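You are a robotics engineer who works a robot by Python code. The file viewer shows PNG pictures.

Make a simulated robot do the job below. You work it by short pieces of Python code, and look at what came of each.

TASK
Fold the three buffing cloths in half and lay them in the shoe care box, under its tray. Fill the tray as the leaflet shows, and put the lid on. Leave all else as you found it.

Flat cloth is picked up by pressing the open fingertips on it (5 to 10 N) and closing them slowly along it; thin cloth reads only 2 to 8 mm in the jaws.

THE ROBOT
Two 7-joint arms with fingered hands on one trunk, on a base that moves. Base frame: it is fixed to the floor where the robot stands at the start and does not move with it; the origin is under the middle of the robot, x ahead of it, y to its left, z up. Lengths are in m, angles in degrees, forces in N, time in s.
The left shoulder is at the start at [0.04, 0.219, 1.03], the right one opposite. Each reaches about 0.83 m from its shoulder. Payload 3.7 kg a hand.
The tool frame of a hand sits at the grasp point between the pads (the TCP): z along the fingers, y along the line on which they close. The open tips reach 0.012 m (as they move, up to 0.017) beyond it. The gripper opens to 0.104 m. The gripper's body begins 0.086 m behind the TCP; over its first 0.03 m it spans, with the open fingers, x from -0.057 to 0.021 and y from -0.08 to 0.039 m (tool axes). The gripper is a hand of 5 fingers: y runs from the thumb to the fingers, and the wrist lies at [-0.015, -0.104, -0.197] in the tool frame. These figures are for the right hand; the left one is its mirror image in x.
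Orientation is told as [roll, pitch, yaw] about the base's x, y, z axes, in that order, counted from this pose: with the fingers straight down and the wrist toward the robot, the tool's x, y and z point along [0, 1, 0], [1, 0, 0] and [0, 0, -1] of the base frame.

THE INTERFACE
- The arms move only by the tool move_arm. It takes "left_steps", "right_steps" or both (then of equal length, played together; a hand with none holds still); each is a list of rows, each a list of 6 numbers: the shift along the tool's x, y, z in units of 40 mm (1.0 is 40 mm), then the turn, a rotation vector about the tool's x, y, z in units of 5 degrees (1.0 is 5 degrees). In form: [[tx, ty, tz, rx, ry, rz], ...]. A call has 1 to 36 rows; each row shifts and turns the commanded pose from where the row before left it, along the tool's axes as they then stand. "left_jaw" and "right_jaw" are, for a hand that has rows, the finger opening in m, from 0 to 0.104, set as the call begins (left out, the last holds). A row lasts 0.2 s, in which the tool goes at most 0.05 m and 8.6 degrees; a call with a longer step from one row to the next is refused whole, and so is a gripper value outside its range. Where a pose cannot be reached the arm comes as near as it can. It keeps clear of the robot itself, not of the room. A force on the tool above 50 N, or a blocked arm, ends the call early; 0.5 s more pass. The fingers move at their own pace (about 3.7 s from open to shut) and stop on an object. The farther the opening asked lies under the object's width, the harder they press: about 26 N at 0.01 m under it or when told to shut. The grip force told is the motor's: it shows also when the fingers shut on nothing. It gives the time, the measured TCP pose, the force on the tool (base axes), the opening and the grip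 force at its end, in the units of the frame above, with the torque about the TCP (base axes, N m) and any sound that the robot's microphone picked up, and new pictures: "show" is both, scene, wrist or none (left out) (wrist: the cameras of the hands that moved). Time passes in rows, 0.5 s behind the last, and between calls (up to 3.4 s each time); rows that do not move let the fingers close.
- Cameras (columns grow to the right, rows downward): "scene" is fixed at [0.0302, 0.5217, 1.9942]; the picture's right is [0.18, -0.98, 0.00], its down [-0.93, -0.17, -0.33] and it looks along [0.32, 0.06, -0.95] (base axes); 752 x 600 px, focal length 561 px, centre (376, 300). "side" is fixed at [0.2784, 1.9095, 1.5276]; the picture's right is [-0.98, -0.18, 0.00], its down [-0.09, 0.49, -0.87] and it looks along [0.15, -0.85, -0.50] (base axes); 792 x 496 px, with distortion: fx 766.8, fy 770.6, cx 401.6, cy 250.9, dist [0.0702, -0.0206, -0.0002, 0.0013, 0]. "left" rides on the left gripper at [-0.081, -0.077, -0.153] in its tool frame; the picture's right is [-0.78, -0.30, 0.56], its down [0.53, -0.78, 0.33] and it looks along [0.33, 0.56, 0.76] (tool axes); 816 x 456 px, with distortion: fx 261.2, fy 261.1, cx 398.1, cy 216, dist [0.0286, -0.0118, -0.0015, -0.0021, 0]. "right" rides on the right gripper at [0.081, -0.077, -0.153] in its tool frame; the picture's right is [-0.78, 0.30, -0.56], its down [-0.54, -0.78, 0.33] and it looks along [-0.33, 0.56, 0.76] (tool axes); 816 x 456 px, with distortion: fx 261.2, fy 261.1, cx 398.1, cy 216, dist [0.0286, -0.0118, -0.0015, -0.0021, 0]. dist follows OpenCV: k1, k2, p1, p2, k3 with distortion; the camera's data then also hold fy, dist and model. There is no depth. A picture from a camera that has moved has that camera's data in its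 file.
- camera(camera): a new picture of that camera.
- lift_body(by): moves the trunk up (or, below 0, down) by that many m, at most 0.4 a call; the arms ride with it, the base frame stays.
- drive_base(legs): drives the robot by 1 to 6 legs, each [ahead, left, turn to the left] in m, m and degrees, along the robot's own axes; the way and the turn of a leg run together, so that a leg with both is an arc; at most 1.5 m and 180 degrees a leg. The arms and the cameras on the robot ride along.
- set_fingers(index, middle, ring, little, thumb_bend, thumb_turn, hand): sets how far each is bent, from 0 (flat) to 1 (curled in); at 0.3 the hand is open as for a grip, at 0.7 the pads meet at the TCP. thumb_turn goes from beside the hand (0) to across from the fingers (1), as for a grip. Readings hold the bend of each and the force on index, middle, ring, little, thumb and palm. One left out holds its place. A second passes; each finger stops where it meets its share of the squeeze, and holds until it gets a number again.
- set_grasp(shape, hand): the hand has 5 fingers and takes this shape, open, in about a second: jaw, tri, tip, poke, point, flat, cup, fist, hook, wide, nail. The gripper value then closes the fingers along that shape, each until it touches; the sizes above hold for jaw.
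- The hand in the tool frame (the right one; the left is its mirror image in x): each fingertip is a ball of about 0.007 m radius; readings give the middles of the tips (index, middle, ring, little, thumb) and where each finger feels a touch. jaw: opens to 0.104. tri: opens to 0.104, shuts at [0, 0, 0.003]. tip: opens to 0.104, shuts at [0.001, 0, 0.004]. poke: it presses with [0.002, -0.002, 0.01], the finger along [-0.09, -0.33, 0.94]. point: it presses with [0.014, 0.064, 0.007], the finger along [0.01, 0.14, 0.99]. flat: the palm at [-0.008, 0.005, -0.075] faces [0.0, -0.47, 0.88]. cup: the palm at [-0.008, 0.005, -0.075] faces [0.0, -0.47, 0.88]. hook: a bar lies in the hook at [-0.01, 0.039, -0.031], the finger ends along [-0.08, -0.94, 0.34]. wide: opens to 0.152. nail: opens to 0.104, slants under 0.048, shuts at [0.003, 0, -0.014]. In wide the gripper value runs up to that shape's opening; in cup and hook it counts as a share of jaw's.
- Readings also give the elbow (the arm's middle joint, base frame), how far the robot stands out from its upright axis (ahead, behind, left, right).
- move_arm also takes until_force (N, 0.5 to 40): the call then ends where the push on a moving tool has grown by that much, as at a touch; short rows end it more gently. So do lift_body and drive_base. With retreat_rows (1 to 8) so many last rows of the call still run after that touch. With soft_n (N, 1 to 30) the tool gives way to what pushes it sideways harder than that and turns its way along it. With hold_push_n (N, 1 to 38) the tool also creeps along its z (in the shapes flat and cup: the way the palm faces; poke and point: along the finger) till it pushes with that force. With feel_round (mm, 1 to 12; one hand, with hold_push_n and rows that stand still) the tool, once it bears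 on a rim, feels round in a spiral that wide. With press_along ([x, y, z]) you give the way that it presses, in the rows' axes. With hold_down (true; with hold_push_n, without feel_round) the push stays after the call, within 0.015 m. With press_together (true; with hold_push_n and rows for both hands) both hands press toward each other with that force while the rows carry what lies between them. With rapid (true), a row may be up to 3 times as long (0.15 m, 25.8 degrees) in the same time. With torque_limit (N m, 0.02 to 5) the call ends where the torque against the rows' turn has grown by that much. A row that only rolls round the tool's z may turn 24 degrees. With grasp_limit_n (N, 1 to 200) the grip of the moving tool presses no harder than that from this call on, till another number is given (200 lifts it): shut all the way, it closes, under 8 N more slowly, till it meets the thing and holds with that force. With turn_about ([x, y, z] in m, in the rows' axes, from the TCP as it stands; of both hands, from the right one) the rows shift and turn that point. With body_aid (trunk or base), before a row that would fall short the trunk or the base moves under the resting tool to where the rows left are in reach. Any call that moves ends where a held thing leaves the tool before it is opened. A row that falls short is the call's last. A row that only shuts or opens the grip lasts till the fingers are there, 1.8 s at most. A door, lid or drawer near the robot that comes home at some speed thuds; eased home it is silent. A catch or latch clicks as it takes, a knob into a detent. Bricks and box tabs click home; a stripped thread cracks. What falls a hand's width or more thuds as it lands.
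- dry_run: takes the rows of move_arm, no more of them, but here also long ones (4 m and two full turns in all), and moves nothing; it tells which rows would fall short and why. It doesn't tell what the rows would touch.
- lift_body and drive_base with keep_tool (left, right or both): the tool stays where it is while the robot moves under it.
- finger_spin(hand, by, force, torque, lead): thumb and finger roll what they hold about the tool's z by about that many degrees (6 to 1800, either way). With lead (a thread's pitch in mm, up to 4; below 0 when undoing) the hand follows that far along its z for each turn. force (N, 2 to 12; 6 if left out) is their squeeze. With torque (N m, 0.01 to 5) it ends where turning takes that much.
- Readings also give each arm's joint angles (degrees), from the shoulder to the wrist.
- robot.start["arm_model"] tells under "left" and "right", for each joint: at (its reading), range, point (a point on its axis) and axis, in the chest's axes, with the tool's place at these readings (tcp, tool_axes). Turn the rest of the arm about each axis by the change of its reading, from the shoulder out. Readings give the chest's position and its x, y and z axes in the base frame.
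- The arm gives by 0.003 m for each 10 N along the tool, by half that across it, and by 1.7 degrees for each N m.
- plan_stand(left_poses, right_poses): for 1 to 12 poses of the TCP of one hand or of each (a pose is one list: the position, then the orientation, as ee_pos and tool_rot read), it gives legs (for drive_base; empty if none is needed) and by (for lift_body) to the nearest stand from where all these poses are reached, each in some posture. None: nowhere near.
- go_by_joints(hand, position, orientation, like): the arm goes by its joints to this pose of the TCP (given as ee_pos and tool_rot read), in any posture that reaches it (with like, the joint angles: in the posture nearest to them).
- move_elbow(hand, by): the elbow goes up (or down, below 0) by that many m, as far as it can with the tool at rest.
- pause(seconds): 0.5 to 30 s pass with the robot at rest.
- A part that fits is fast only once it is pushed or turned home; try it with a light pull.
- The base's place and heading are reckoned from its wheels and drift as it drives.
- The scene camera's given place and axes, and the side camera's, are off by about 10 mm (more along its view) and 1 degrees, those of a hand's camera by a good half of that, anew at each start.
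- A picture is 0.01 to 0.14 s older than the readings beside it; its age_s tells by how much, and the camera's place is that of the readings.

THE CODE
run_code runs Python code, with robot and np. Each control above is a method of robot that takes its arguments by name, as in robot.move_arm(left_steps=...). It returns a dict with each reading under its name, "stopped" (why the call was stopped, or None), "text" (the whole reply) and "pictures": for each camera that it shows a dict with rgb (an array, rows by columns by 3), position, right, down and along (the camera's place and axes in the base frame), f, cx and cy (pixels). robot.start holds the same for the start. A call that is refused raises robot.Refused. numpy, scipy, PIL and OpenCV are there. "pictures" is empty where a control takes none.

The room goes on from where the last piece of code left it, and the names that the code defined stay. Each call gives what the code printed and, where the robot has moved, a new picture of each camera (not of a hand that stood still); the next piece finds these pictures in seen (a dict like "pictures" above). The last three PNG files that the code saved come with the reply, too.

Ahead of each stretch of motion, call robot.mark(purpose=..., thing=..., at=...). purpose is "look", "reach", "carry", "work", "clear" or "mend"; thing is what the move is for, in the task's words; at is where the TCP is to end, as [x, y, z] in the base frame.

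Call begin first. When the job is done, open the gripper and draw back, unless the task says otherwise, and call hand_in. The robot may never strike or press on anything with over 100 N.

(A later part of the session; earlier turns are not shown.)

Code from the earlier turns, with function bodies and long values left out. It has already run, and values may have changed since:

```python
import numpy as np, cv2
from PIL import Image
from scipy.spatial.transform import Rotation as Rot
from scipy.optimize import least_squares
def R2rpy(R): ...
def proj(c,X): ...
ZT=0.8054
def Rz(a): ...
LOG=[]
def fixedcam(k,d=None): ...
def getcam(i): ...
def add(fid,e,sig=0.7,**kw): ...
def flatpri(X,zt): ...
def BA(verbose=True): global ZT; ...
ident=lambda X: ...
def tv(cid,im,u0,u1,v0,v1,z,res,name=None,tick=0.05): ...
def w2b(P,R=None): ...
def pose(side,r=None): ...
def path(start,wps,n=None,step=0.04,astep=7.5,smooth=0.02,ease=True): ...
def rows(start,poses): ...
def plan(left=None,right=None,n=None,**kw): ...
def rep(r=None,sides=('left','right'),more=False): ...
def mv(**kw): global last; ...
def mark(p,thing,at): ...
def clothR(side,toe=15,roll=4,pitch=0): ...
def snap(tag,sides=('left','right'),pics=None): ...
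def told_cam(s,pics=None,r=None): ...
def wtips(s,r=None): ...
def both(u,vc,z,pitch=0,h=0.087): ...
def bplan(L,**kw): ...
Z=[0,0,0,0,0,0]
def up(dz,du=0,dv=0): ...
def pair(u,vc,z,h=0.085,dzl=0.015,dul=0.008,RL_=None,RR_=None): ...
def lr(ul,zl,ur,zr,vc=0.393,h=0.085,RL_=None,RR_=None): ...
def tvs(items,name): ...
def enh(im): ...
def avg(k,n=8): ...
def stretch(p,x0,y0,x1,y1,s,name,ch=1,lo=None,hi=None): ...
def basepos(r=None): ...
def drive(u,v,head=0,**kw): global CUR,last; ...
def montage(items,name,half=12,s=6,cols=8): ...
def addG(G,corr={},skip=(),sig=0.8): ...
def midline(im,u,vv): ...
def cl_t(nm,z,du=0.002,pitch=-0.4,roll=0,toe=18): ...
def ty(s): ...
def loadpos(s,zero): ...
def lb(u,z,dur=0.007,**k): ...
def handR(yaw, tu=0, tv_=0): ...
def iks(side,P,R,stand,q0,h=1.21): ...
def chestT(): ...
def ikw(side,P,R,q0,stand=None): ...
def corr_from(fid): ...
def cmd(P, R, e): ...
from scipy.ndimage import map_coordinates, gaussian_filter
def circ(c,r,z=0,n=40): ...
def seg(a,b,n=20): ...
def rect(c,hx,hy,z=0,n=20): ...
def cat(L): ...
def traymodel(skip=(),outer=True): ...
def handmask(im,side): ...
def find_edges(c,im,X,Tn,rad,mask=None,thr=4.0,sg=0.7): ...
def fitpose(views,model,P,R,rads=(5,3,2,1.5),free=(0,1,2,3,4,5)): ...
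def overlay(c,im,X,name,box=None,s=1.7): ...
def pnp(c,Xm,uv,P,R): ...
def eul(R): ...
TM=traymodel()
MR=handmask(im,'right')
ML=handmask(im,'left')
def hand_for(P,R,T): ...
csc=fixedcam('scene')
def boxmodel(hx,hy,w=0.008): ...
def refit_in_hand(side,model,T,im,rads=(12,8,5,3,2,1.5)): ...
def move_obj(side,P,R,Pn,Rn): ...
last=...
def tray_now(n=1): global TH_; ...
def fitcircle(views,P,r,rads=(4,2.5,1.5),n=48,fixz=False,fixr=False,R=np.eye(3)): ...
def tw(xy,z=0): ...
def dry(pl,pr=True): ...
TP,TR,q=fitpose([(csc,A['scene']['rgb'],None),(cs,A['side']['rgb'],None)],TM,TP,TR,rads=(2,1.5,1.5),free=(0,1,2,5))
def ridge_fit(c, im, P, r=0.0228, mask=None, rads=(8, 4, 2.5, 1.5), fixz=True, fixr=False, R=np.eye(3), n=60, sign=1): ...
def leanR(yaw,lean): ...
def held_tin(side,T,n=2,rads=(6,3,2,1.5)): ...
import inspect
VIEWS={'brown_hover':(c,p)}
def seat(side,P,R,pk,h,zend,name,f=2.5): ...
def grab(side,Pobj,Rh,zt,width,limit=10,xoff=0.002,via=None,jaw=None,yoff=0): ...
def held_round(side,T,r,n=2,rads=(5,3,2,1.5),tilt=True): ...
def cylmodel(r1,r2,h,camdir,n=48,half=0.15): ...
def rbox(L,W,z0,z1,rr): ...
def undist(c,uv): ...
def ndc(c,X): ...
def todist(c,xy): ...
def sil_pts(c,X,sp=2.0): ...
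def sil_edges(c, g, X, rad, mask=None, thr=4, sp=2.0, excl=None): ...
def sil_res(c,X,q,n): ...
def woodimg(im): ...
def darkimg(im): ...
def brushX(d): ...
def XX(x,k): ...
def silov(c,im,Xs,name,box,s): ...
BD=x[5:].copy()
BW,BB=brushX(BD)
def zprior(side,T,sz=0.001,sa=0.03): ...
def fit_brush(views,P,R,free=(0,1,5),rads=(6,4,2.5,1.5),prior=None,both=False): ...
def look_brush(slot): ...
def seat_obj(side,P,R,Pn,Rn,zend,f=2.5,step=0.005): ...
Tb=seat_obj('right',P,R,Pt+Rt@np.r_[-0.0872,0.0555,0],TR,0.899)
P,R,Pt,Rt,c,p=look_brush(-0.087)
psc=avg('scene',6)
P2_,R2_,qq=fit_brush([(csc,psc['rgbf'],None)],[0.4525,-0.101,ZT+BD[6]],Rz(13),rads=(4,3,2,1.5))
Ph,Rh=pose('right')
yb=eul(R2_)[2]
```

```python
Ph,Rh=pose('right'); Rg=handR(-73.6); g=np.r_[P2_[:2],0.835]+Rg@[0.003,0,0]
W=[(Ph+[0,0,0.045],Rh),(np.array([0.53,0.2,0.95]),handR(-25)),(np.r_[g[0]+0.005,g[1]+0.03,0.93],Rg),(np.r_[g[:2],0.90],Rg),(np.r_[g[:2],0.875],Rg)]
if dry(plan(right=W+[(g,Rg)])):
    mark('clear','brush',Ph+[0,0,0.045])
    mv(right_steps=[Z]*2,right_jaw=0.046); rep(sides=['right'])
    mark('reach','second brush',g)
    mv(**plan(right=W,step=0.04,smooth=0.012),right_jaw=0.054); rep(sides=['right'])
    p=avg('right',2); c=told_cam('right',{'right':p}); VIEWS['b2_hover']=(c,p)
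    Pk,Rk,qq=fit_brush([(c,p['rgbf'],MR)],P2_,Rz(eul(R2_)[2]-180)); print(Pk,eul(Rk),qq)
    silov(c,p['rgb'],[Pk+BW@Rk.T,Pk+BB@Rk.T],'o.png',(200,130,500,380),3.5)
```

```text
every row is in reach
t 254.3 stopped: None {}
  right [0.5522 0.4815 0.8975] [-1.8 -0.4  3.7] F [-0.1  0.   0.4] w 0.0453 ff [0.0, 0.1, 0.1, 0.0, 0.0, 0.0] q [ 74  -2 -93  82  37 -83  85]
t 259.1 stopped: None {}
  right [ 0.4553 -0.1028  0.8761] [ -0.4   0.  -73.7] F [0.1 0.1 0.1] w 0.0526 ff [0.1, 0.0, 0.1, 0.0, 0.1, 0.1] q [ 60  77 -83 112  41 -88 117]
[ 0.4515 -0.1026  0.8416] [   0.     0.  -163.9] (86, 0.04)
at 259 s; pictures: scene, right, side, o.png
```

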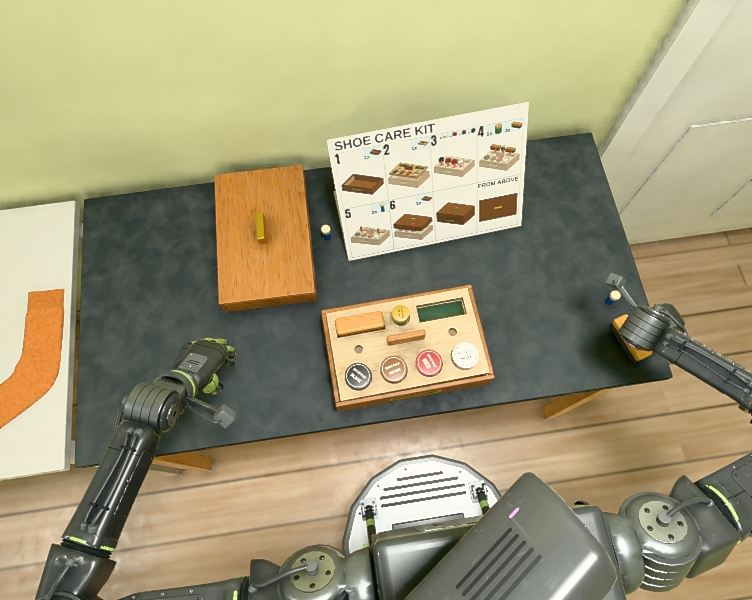

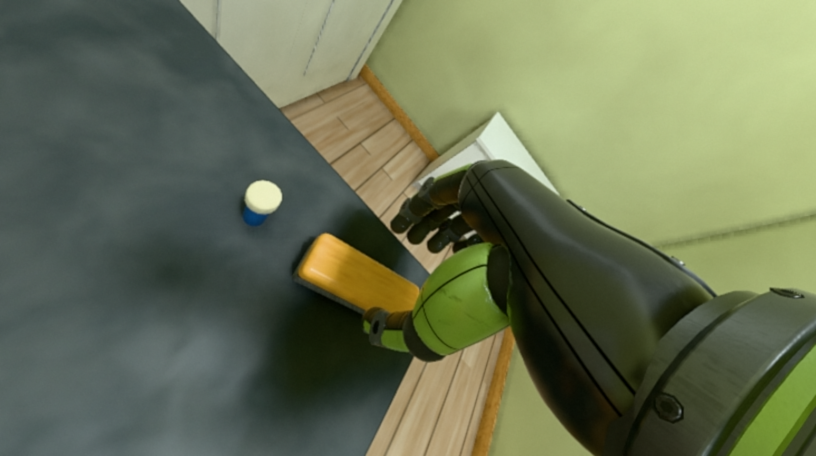

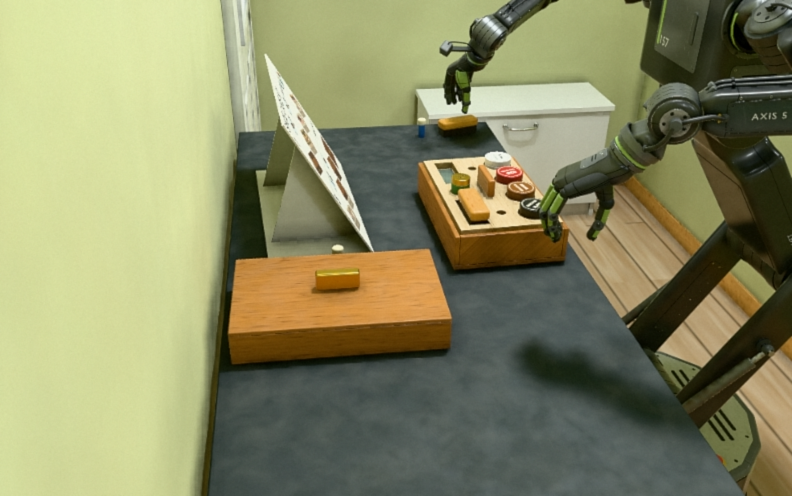

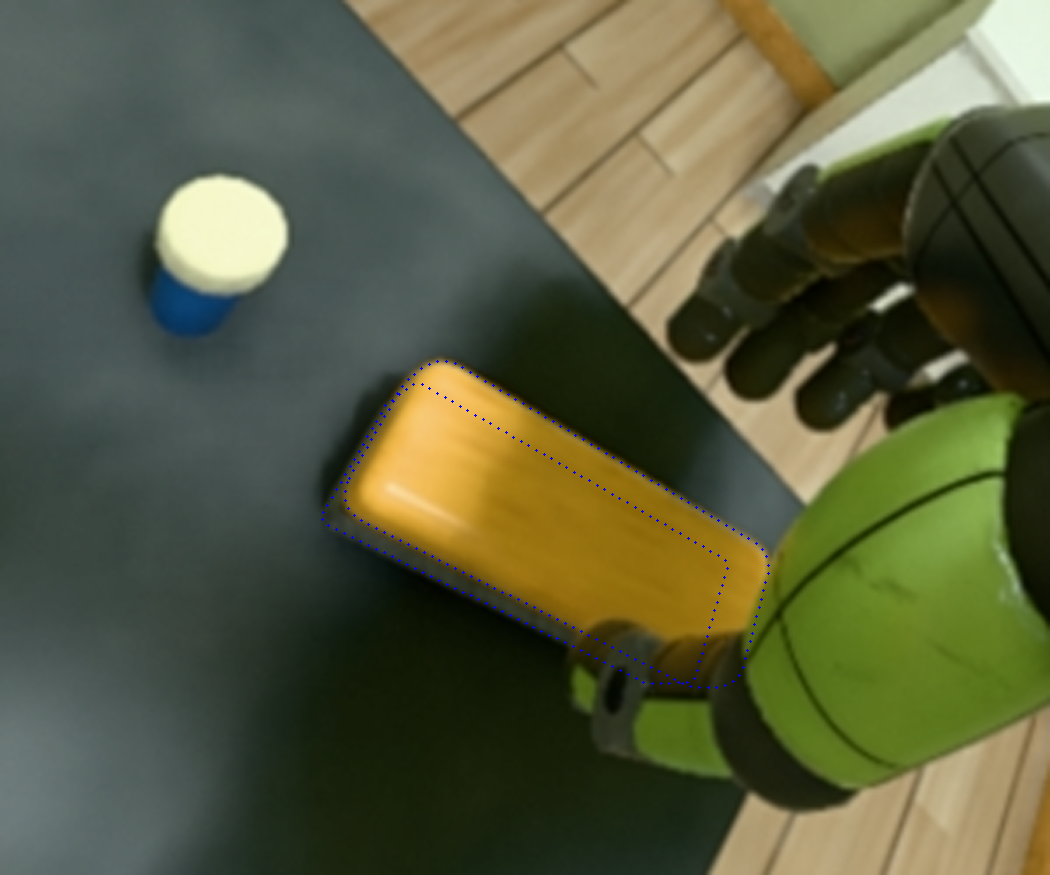

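```python
Rg=handR(-73.9)
T=grab('right',Pk,Rg,0.835,0.026,xoff=0.003); Ph,Rh=pose('right'); Tb=(T[0],Rh.T@Rk)
p=avg('right',2); c=told_cam('right',{'right':p}); VIEWS['b2_grip']=(c,p)
P,R,qq=fit_brush([(c,p['rgbf'],MR)],Pk,Rk,free=range(6),rads=(10,6,4,2.5,1.5),prior=zprior('right',Tb,sz=0.0005,sa=0.01)); print(P,eul(R),qq)
Tb=(Rh.T@(P-Ph),Rh.T@R)
hov,Rp=hand_for(tw((0.087,0.0555),0.0516)+[-0.001,0,0],TR,Tb); print(hov,R2rpy(Rp))
pl=plan(right=[(Ph+[0,0,0.07],Rh),(np.array([0.49,0.04,0.945]),handR(-45)),(hov+[-0.005,-0.05,0.03],Rp),(hov+[0,0,0.018],Rp),(hov,Rp)],step=0.04,smooth=0.012)
if last['right_grip_width']>0.028 and abs(R2rpy(Rp)[2])<15 and dry(pl):
    mark('carry','second brush',hov+[0,0,-0.026])
    mv(**pl); rep(sides=['right'],more=True)
    P,R,Pt,Rt,c,p=look_brush(0.087)
```

```text
t 261.6 stopped: None {}
  right [ 0.4546 -0.1018  0.8351] [  0.1   0.2 -73.7] F [0.3 0.2 0.3] w 0.0347 ff [4.5, 2.0, 1.6, 0.0, 7.9, 0.1] q [ 59  74 -89 109  38 -83 121]
     tips [[0.0061, 0.0241, 0.0044], [-0.0114, 0.0238, 0.0029], [-0.0265, 0.0219, -0.0009], [-0.0426, 0.0217, -0.0122], [0.0012, -0.0228, 0.0018]] T [-0.04, 0.02, -0.04] grip 10.1
[ 0.4532 -0.1046  0.8441] [  -8.2   -0.1 -168. ] (76, 0.04)
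[0.5589 0.3055 0.9218] [-0.4051 -7.977   6.6642]
every row is in reach
t 266.0 stopped: None {}
  right [0.5602 0.3051 0.921 ] [-0.5 -7.9  6.5] F [ 0.5  0.3 -0.3] w 0.033 ff [4.7, 1.8, 1.5, 0.1, 8.0, 0.1] q [ 72  32 -90 112  28 -77  81]
     tips [[0.0065, 0.0227, 0.0042], [-0.0109, 0.023, 0.0033], [-0.028, 0.0218, -0.0006], [-0.0427, 0.0211, -0.0118], [0.0004, -0.0226, 0.0028]] T [-0.06, 0.08, -0.01] grip 10.2
brush [0.5602 0.3024 0.9277] [  8.3   0.3 -85.8] (116, 0.04) foot [0.5661 0.3031 0.8876]
tray [0.5022 0.3882 0.8802] [  0.    0.  -87.8] (50, 0.23) slot [0.5611 0.3034 0.8802]
at 266 s; pictures: scene, right, side, o.png
```

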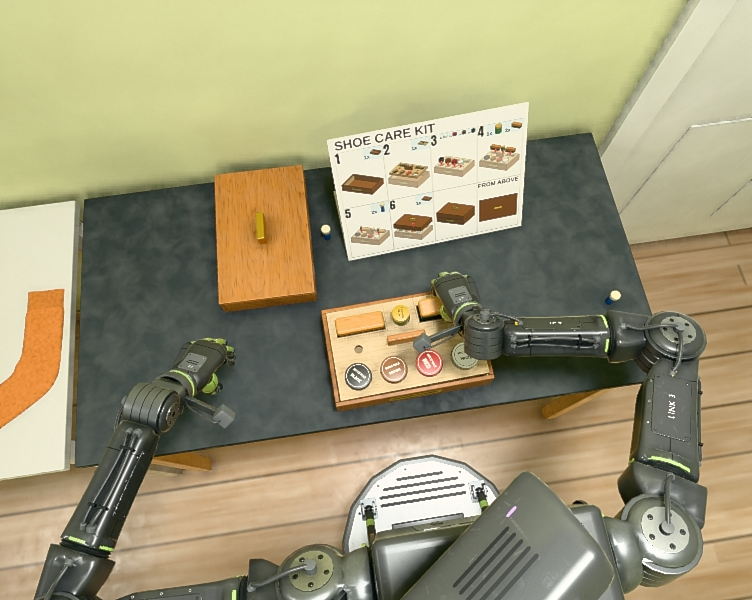

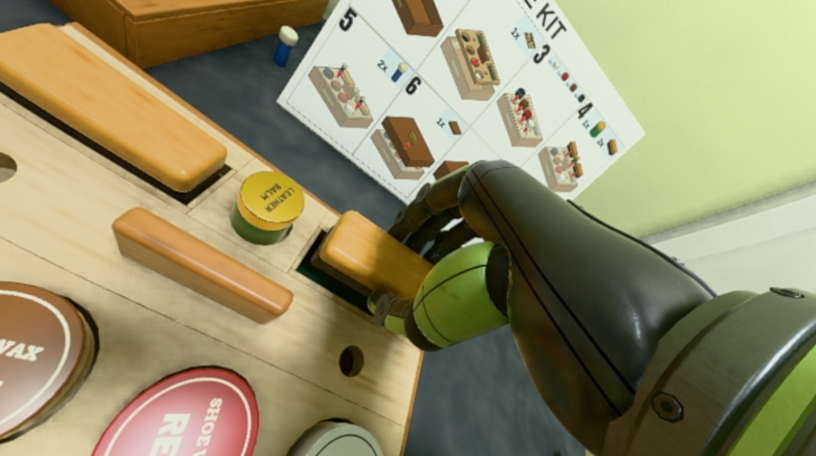

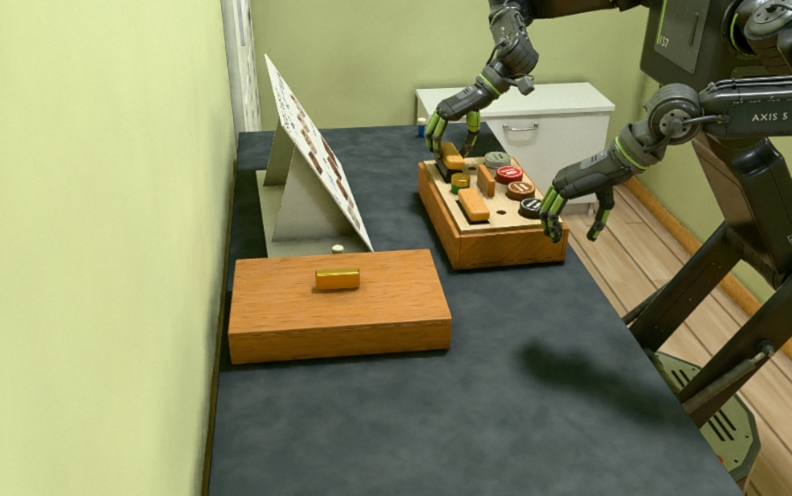

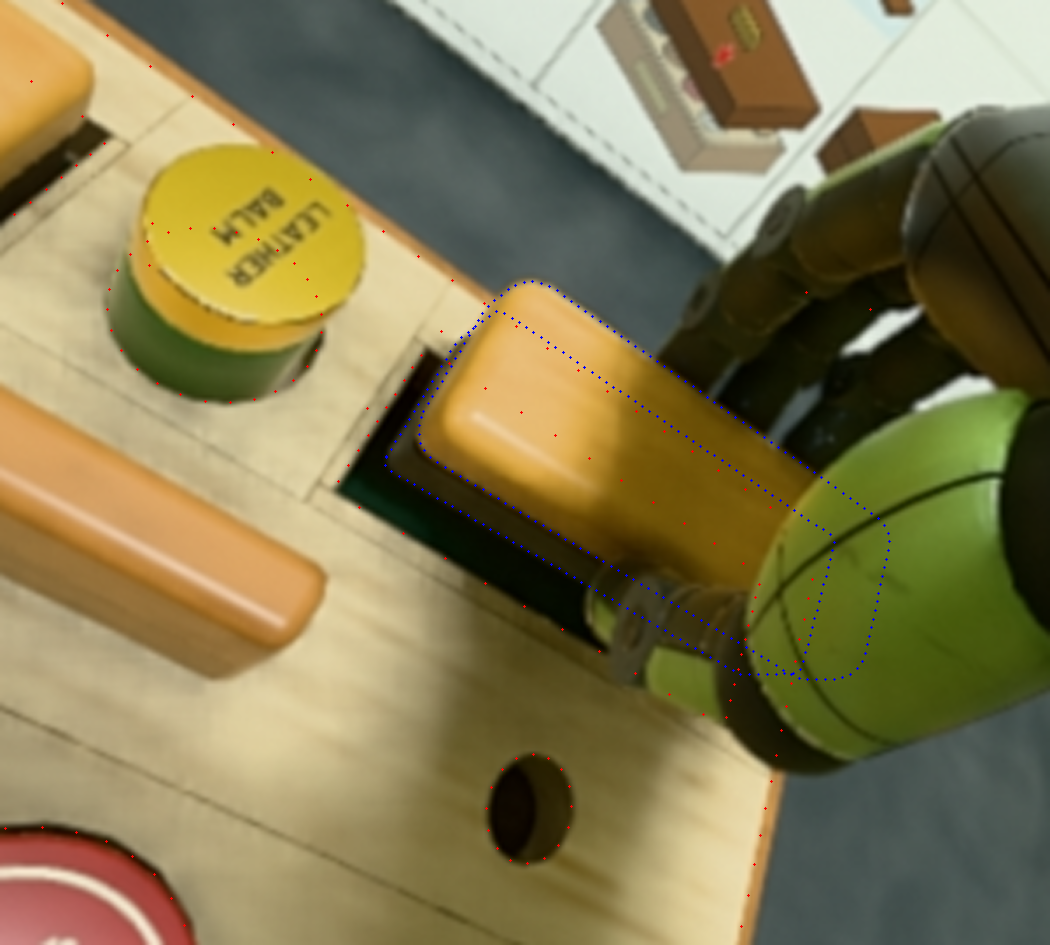

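```python
Ph,Rh=pose('right'); Tb=(Rh.T@(P-Ph),Rh.T@R); print(Tb[0])
Pn=Pt+Rt@np.r_[0.0878,0.0555,0]
g1=hand_for(np.r_[Pn[:2],P[2]-0.002],TR,Tb); g2=hand_for(np.r_[Pn[:2],0.899],TR,Tb); print(g1[0],R2rpy(g1[1]),g2[0])
mv(**plan(right=[g1,g2],step=0.005,astep=3.5,smooth=0.001),until_force=2.5); rep(sides=['right'],more=True)
Ph,Rh=pose('right'); print(Ph+Rh@Tb[0])
```

```text
[-0.0027  0.0007 -0.0067]
[0.5602 0.3053 0.919 ] [-0.491   0.4128  4.6345] [0.5602 0.3053 0.8923]
t 268.5 stopped: stopped in row 10 (right hand): the force on the tool changed by as much as was asked; the commanded pose now lies on the row's line, as far along as the tool got {}
  right [0.5605 0.3052 0.8985] [-0.7  0.1  4.7] F [0.1 0.1 0.9] w 0.0334 ff [4.7, 1.8, 1.5, 0.0, 8.1, 0.1] q [ 72  30 -89 106  36 -77  77]
     tips [[0.0065, 0.0227, 0.0042], [-0.0109, 0.023, 0.0033], [-0.028, 0.0218, -0.0006], [-0.0427, 0.0211, -0.0118], [0.0004, -0.0226, 0.0028]] T [-0.04, 0.04, -0.03] grip 9.9
[0.5614 0.3026 0.9052]
at 268 s; pictures: scene, right, side
```

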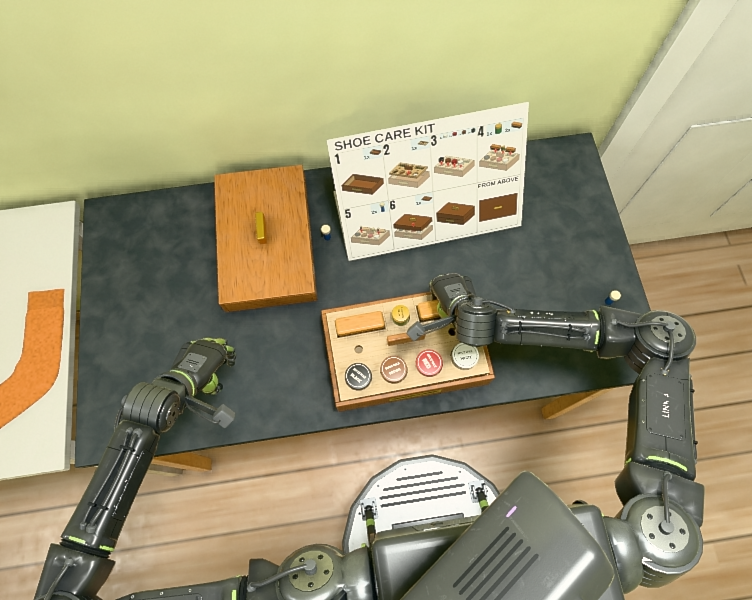

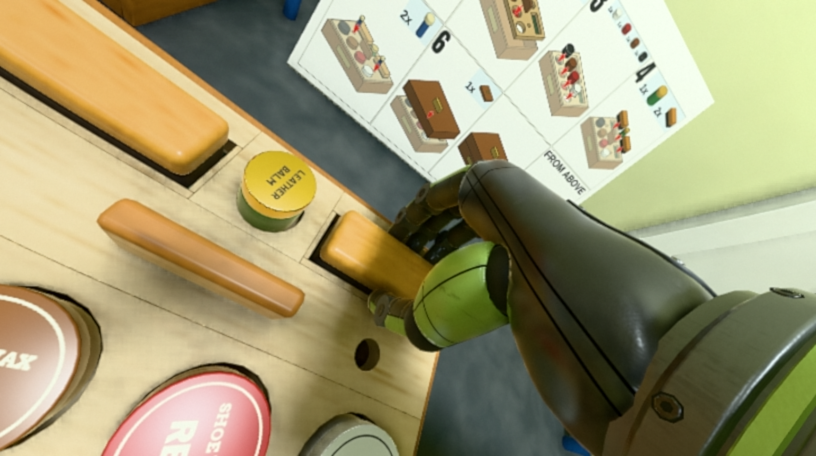

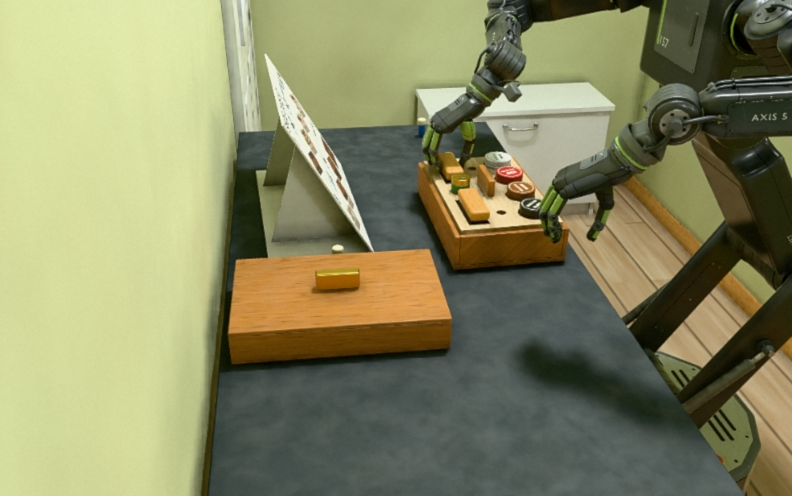

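```python
_a=np.linspace(0,2*np.pi,72,endpoint=False); UC=np.c_[np.cos(_a),np.sin(_a),0*_a]
def cylX(r,z0,z1): return np.vstack([UC*r+[0,0,z0],UC*r+[0,0,z1]])
def headimg(im): return gaussian_filter(im.astype(float)[...,0],0.6)
def blueimg(im): im=im.astype(float); return gaussian_filter(im[...,2]-im[...,0],0.7)
vs=[(VIEWS[k][0],VIEWS[k][1]) for k in ('b1_hover','b2_hover','b2_grip')]
x=np.r_[0.5484,-0.0876,0.0473,0.011,0.012,0.0073,np.zeros(6)]
def XX(x,k):
    P=np.r_[x[:2]+x[6+2*k:8+2*k],ZT+x[2]]; return P+cylX(x[3],-x[4],0),P+cylX(x[5],-x[2],-x[4])
for rad in (6,4,3,2,1.5):
    E=[]
    for k,(c_,p_) in enumerate(vs):
        Hd,Hn=XX(x,k); E.append((sil_edges(c_,headimg(p_['rgbf']),Hd,rad,None,sp=1.5),sil_edges(c_,blueimg(p_['rgbf']),Hn,rad,None,thr=3,excl=Hd,sp=1.5)))
    def f(x):
        o=[]
        for k,(c_,p_) in enumerate(vs):
            Hd,Hn=XX(x,k); o+=[sil_res(c_,Hd,*E[k][0]),sil_res(c_,Hn,*E[k][1])]
        return np.r_[np.concatenate(o),x[6:]/0.001*0.7]
    so=least_squares(f,x,loss='cauchy',f_scale=0.3*rad,x_scale=0.002); x=so.x
print(x,len(so.fun),np.median(abs(so.fun)))
O=[]
for k,(c_,p_) in enumerate(vs):
    u0=proj(c_,XX(x,k)[0].mean(0)-[0,0,0.015])[0].round().astype(int); y0=min(u0[1]-40,456-80)
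    O.append(silov(c_,p_['rgb'],XX(x,k),None,(u0[0]-40,y0,u0[0]+40,y0+80),6))
Image.fromarray(np.hstack(O)).save('o.png')
```

```text
[ 0.5476 -0.0893  0.0454  0.0103  0.0102  0.0077  0.0017  0.0001 -0.0002 -0.     -0.     -0.    ] 345 0.20991297731680447
at 268 s; pictures: o.png
```

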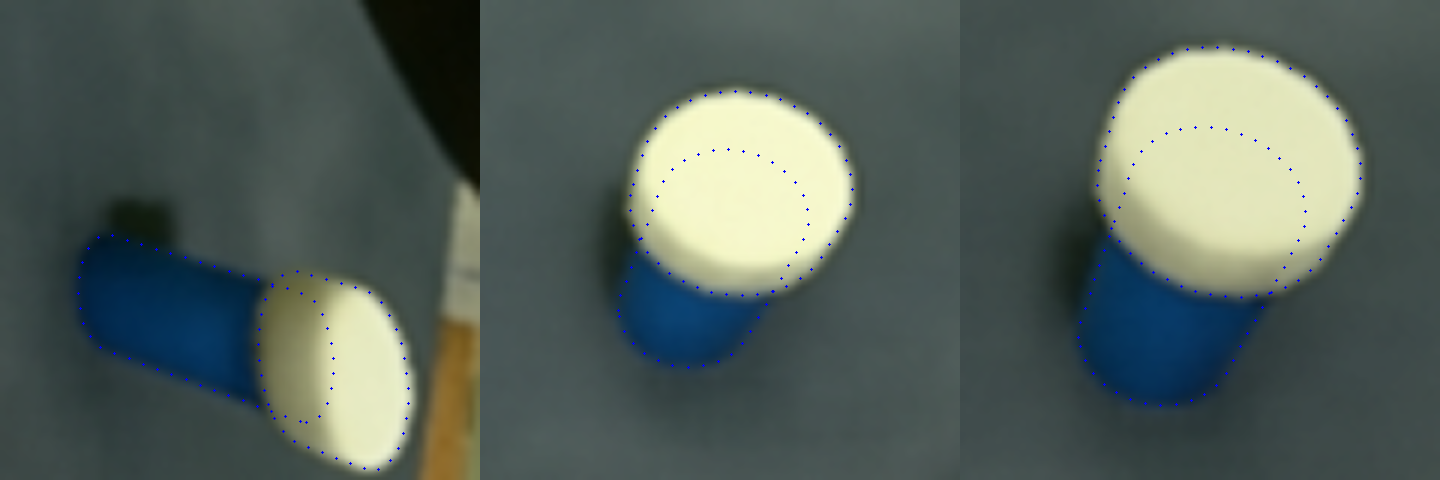

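```python
DD=np.array([0.046,0.0103,0.0108,0.0076]); DHd=cylX(DD[1],-DD[2],0); DHn=cylX(DD[3],-DD[0],-DD[2])
D2=np.array([0.548,-0.0893,ZT+DD[0]])
Ph,Rh=pose('right')
mark('clear','second brush',Ph+[0,-0.04,0.05])
mv(right_steps=[Z]*2,right_jaw=0.046); rep(sides=['right'])
mv(**plan(right=[(Ph+[0,0,0.035],Rh),(Ph+[0,-0.04,0.05],handR(0))],step=0.035,smooth=0.012))
mark('reach','dauber',D2+[0,0,-0.002])
last=robot.set_grasp(shape='tri',hand='right'); LOG.append(last); rep(sides=['right'],more=True)
```

```text
t 269.6 stopped: None {}
  right [0.5606 0.305  0.8983] [-0.7  0.1  4.7] F [0.1 0.2 0.5] w 0.0456 ff [0.0, 0.1, 0.1, 0.0, 0.0, 0.1] q [ 72  30 -89 106  36 -77  77]
t 272.1 stopped: None {}
  right [0.56   0.2652 0.9484] [ 0.1  0.2 -0.3] F [0.2 0.4 0. ] w 0.0975 ff [0.0, 0.0, 0.0, 0.1, 0.0, 0.0] q [ 75  36 -84 112  42 -82  77]
     tips [[0.0087, 0.0592, 0.0034], [-0.0082, 0.0578, 0.0042], [-0.0251, -0.0071, -0.0509], [-0.0365, -0.0089, -0.0594], [0.0004, -0.0585, 0.0021]] T [-0.06, 0.02, -0.03] grip 0.0
at 272 s; pictures: scene, right, side
```

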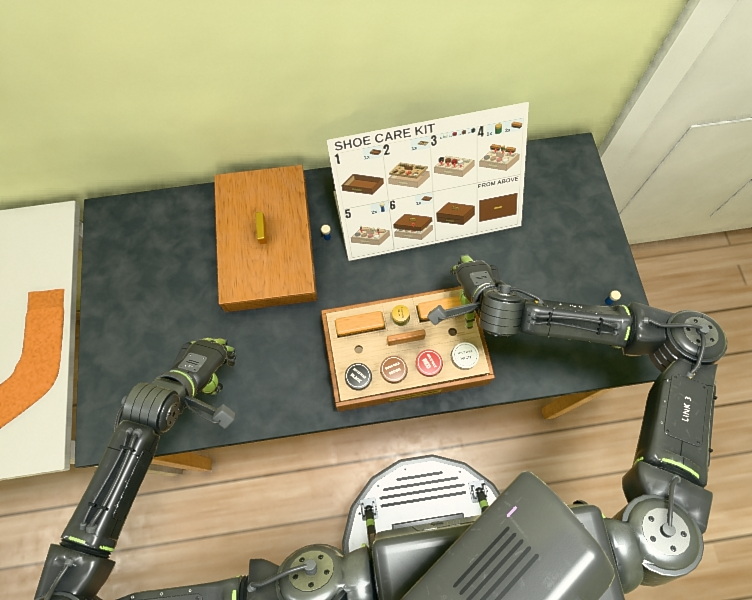

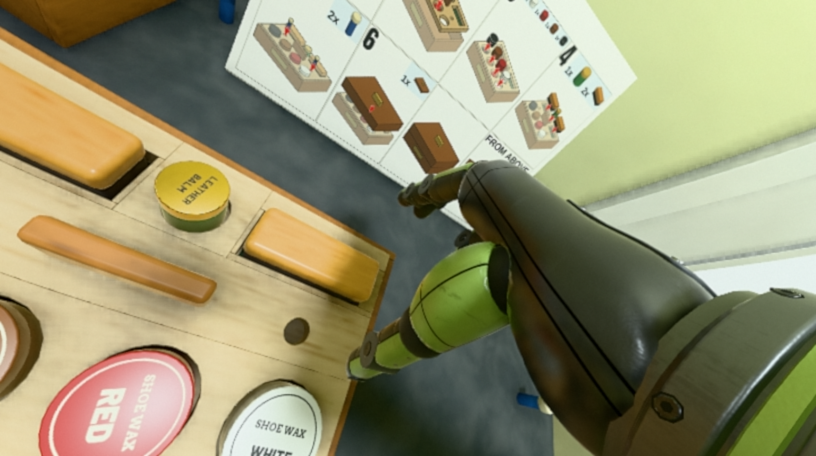

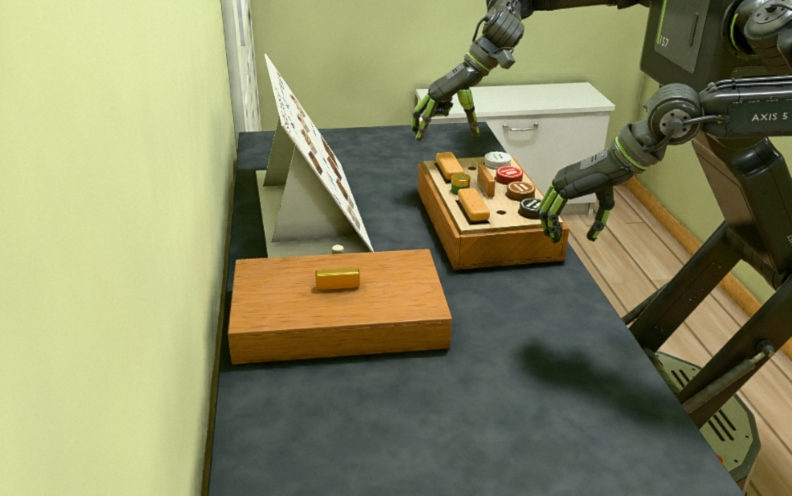

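```python
def fit_dauber(views,P,R,free=(0,1),rads=(5,3,2,1.5),prior=None):
    P=np.array(P,float); free=list(free); ims=[(headimg(im),blueimg(im)) for c,im,mk in views]
    for rad in rads:
        E=[(sil_edges(c,g[0],P+DHd@R.T,rad,mk,sp=1.5),sil_edges(c,g[1],P+DHn@R.T,rad,mk,thr=2,excl=P+DHd@R.T,sp=1.5)) for (c,im,mk),g in zip(views,ims)]
        def f(x):
            v=np.zeros(6); v[free]=x; Rn=Rot.from_rotvec(v[3:]).as_matrix()@R; Pn=P+v[:3]; o=[]
            for (c,im,mk),e in zip(views,E): o+=[sil_res(c,Pn+DHd@Rn.T,*e[0]),sil_res(c,Pn+DHn@Rn.T,*e[1])]
            if prior is not None: o.append(prior(Pn,Rn))
            return np.concatenate(o)
        so=least_squares(f,np.zeros(len(free)),loss='cauchy',f_scale=0.3*rad,x_scale=np.array([.002]*3+[.03]*3)[free]); v=np.zeros(6); v[free]=so.x
        P=P+v[:3]; R=Rot.from_rotvec(v[3:]).as_matrix()@R
    return P,R,([(len(e[0][0]),len(e[1][0])) for e in E],round(float(np.median(abs(so.fun))),2))
p=avg('right',2); VIEWS['tray_full']=(told_cam('right',{'right':p}),p)
Rg=handR(-25); g=np.r_[D2[:2],0.8455]
W=[(np.r_[g[0],g[1]+0.04,0.925],Rg),(np.r_[g[:2],0.90],Rg),(np.r_[g[:2],0.872],Rg)]
if dry(plan(right=W+[(g,Rg)])):
    mv(**plan(right=W,step=0.035,smooth=0.012),right_jaw=0.036); rep(sides=['right'],more=True)
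    p=avg('right',3); c=told_cam('right',{'right':p}); VIEWS['d2_hover']=(c,p)
    Pk,Rk,qq=fit_dauber([(c,p['rgbf'],None)],D2,np.eye(3)); print(Pk,qq)
    print(fit_dauber([(c,p['rgbf'],None)],Pk,np.eye(3),free=(0,1,2),rads=(2,1.5)))
    silov(c,p['rgb'],[Pk+DHd,Pk+DHn],'o.png',(310,200,460,340),6)
```

```text
every row is in reach
t 276.2 stopped: None {}
  right [ 0.5486 -0.0899  0.8713] [ -0.    0.2 -24.7] F [0.  0.1 0.2] w 0.0353 ff [0.1, 0.0, 0.0, 0.1, 0.0, 0.0] q [ 64  76 -85  99  44 -51  68]
     tips [[0.0087, 0.0247, 0.004], [-0.0092, 0.025, 0.004], [-0.0252, -0.0071, -0.0555], [-0.037, -0.0081, -0.0606], [-0.0003, -0.0261, 0.0026]] T [0.0, 0.01, 0.0] grip 0.1
[ 0.5491 -0.0889  0.847 ] ([(64, 30)], 0.23)
(array([ 0.5492, -0.0893,  0.8464]), array([[1., 0., 0.],
       [0., 1., 0.],
       [0., 0., 1.]]), ([(64, 30)], 0.23))
at 276 s; pictures: scene, right, side, o.png
```

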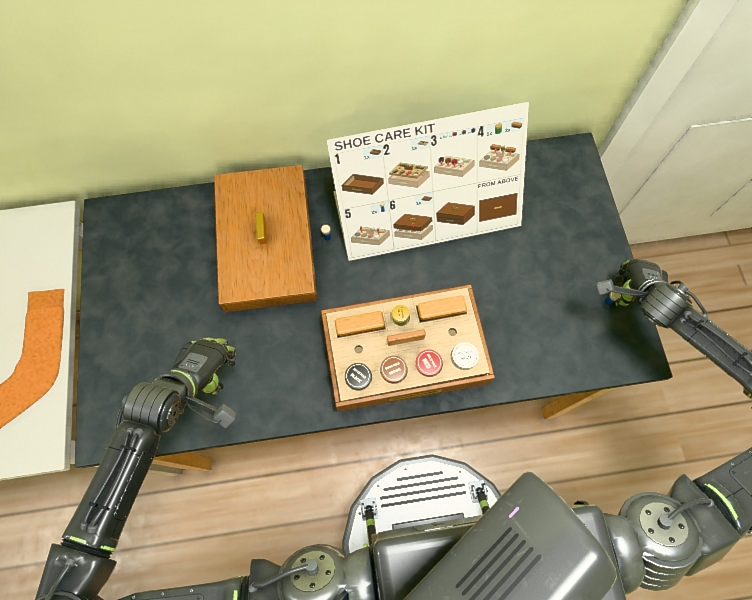

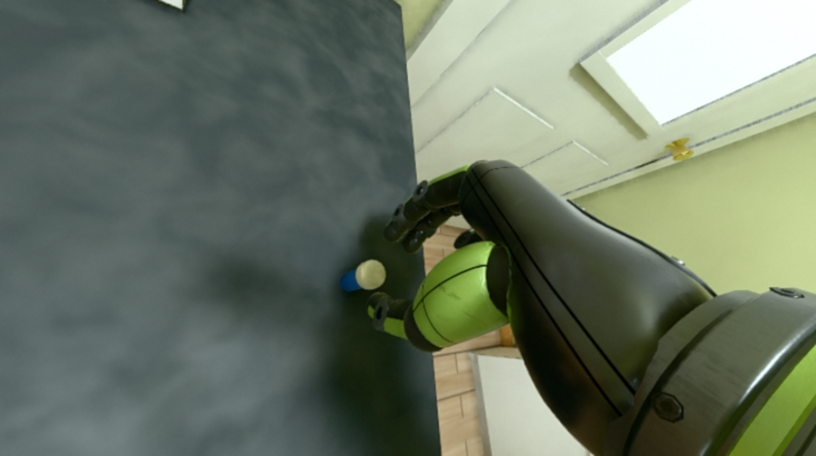

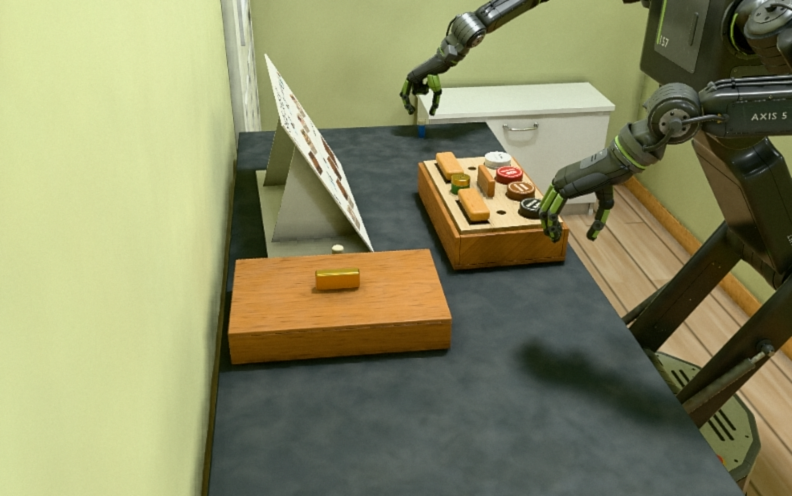

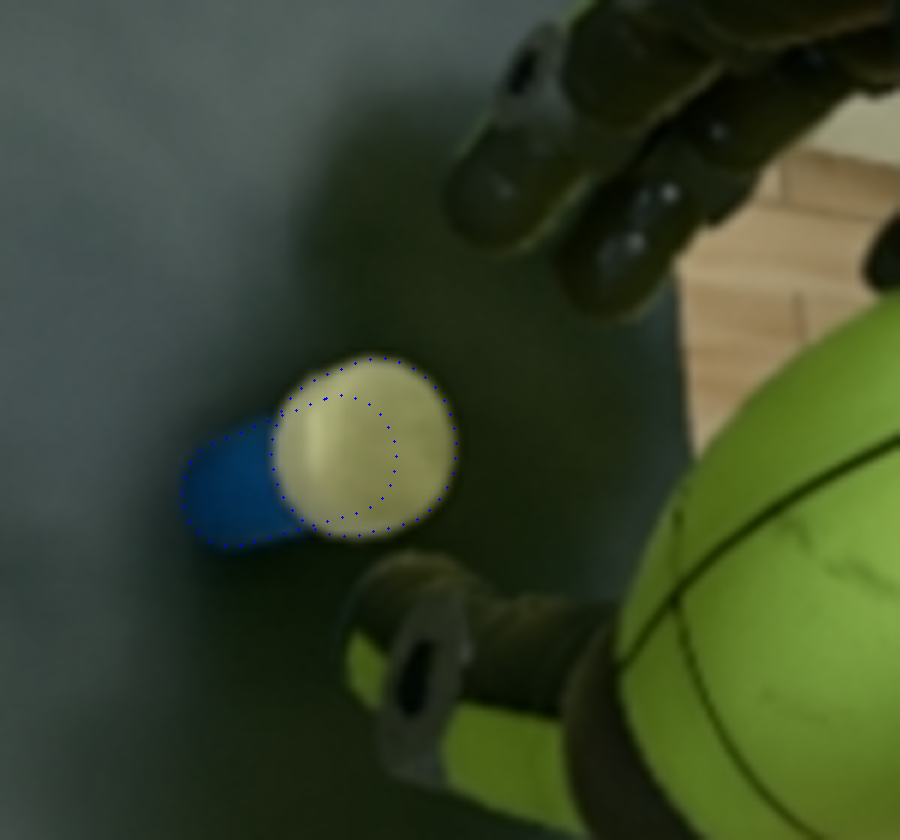

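```python
Td=grab('right',Pk,Rg,0.845,0.012,limit=7,xoff=0.0002,yoff=-0.001)
p=avg('right',4); c=told_cam('right',{'right':p})
P,R,qq=fit_dauber([(c,p['rgbf'],None)],Pk,np.eye(3),free=(0,1,2,3,4),prior=zprior('right',Td,sz=0.0003,sa=0.1)); print(P,eul(R),qq,'foot',P-R[:,2]*DD[0])
silov(c,p['rgb'],[P+DHd@R.T,P+DHn@R.T],'o.png',(330,210,450,330),7)
```

```text
t 278.6 stopped: None {}
  right [ 0.5486 -0.0877  0.8454] [  0.1  -0.3 -25.2] F [0.2 0.  0.3] w 0.0167 ff [3.5, 2.8, 0.0, 0.0, 6.1, 0.0] q [ 61  74 -86  97  40 -49  72]
     tips [[0.0093, 0.0136, 0.0045], [-0.0087, 0.0135, 0.0046], [-0.0248, -0.0068, -0.0612], [-0.0358, -0.0071, -0.0683], [0.0004, -0.0142, 0.0018]] T [-0.01, 0.04, -0.01] grip 7.2
[ 0.5517 -0.0909  0.847 ] [3.2 3.7 0.1] ([(63, 39)], 0.22) foot [ 0.5488 -0.0884  0.8012]
at 279 s; pictures: scene, right, side, o.png
```

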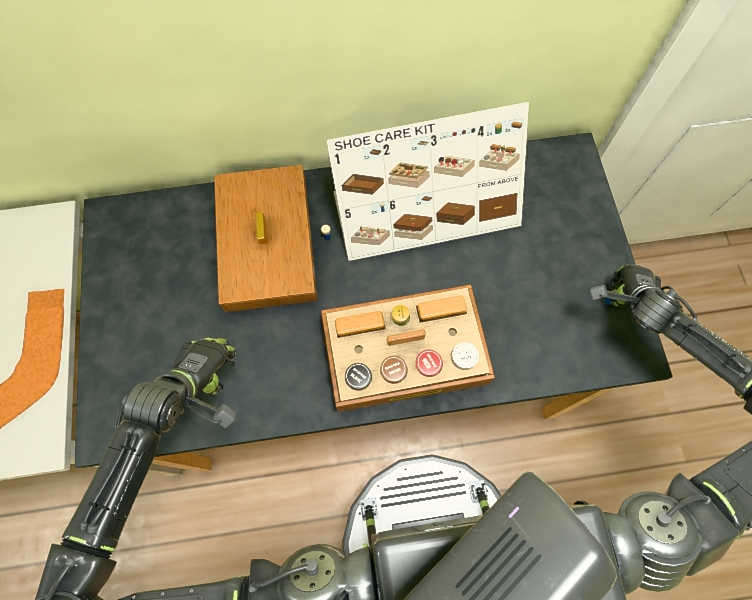

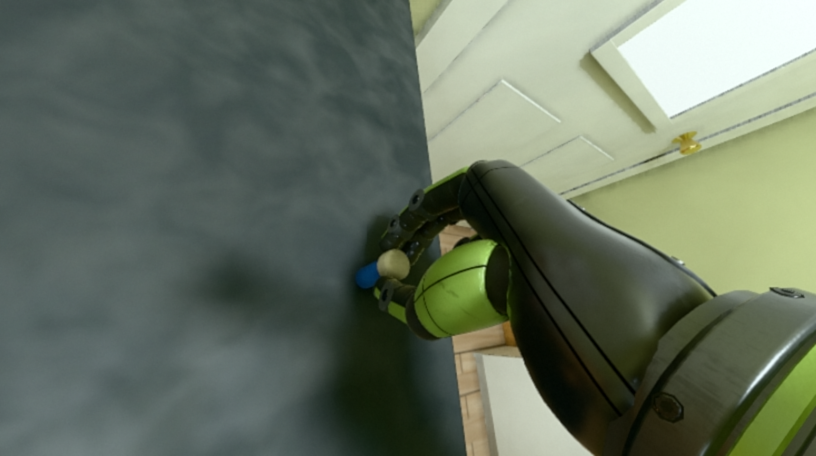

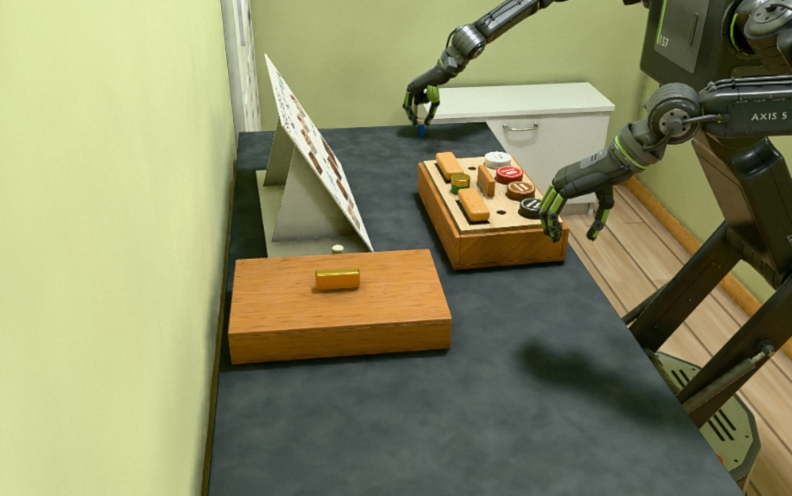

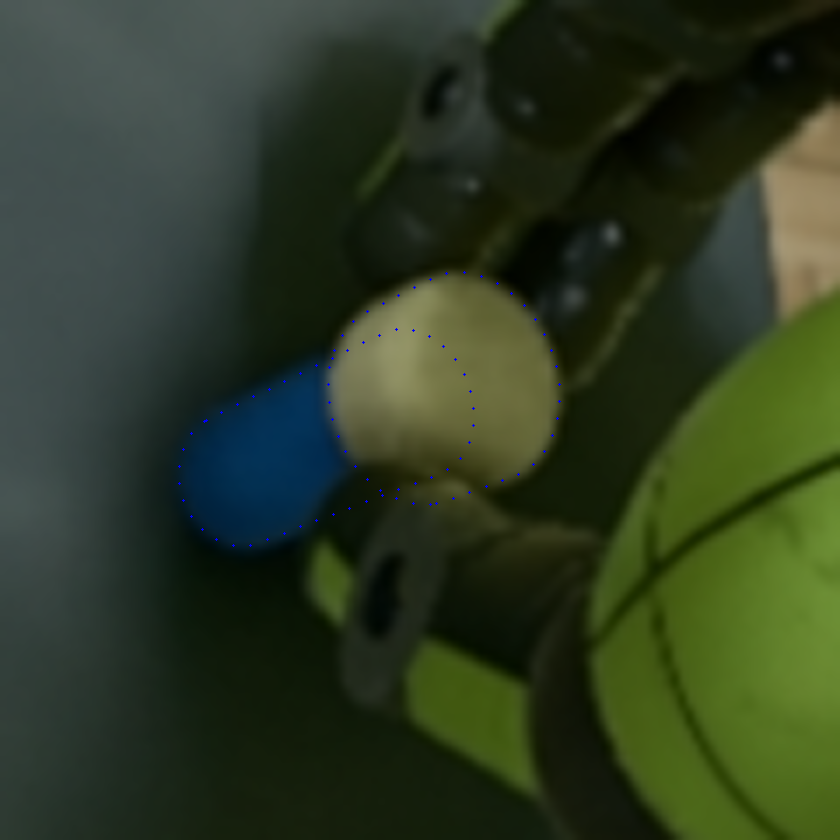

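```python
Ph,Rh=pose('right'); Td=(Rh.T@(P-Ph),Rh.T@R)
def upright(R):
    z=R[:,2]; ax=np.cross(z,[0,0,1.]); s=np.linalg.norm(ax)
    return Rot.from_rotvec(ax/(s+1e-12)*np.arcsin(min(s,1))).as_matrix()@R
hov,Rp=hand_for(tw((0.0993,0.004),0.046+0.010)+[-0.001,0,0],upright(R),Td); print(hov,R2rpy(Rp))
pl=plan(right=[(Ph+[0,0,0.05],Rh),(np.array([0.53,0.06,0.955]),None),(hov+[0,-0.04,0.03],Rp),(hov+[0,0,0.02],Rp),(hov,Rp)],step=0.04,smooth=0.012)
def look_dauber(side,X,box=(310,210,450,330)):
    p=avg(side,4); c=told_cam(side,{side:p}); Ph,Rh=pose(side)
    P,R,qq=fit_dauber([(c,p['rgbf'],None)],Ph+Rh@Td[0],Rh@Td[1],free=(0,1,2,3,4),rads=(6,4,3,2,1.5),prior=zprior(side,Td,sz=0.0003,sa=0.1)); print('dauber',P,eul(R),qq,'foot',P-R[:,2]*DD[0])
    Pt,Rt,qq=fitpose([(c,p['rgb'],MR if side=='right' else ML)],traymodel(skip=('black','brown','red','white','balm','sL','sR')),TP,TR,rads=(5,3,2,1.5),free=(0,1,2,5)); print('tray',Pt,eul(Rt),qq,'hole',Pt+Rt@np.r_[X,0.004,0])
    o=silov(c,p['rgb'],[P+DHd@R.T,P+DHn@R.T],None,box,7); o2=overlay(c,p['rgb'],Pt+TM[0]@Rt.T,None,box,7)
    Image.fromarray(np.where((o2==[0,0,255]).all(2)[...,None],np.array([255,0,0],np.uint8),o)).save('o.png')
    return P,R,Pt,Rt,c,p
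if dry(pl):
    mark('carry','dauber',hov+[0,0,-0.026])
    mv(**pl); rep(sides=['right'],more=True)
    P,R,Pt,Rt,c,p=look_dauber('right',0.0993)
```

```text
[0.5061 0.2923 0.9335] [ -1.1942  -4.9832 -25.0918]
every row is in reach
t 282.6 stopped: None {}
  right [0.5066 0.2924 0.9331] [ -1.2  -4.9 -25.4] F [-0.1  0.3  0. ] w 0.0152 ff [3.2, 2.9, 0.0, 0.0, 5.9, 0.0] q [  80   22  -98  116   41 -105  117]
     tips [[0.008, 0.0133, 0.004], [-0.0087, 0.0135, 0.0046], [-0.0247, -0.0036, -0.0661], [-0.0369, -0.0058, -0.0704], [0.0002, -0.014, 0.0034]] T [-0.03, -0.03, -0.03] grip 7.1
dauber [0.5091 0.2891 0.9351] [-0.2 -1.4 -0.2] ([(51, 38)], 0.22) foot [0.5102 0.289  0.8891]
tray [0.5012 0.3873 0.8803] [  0.    0.  -87.6] (48, 0.02) hole [0.5094 0.2883 0.8803]
at 283 s; pictures: scene, right, side, o.png
```

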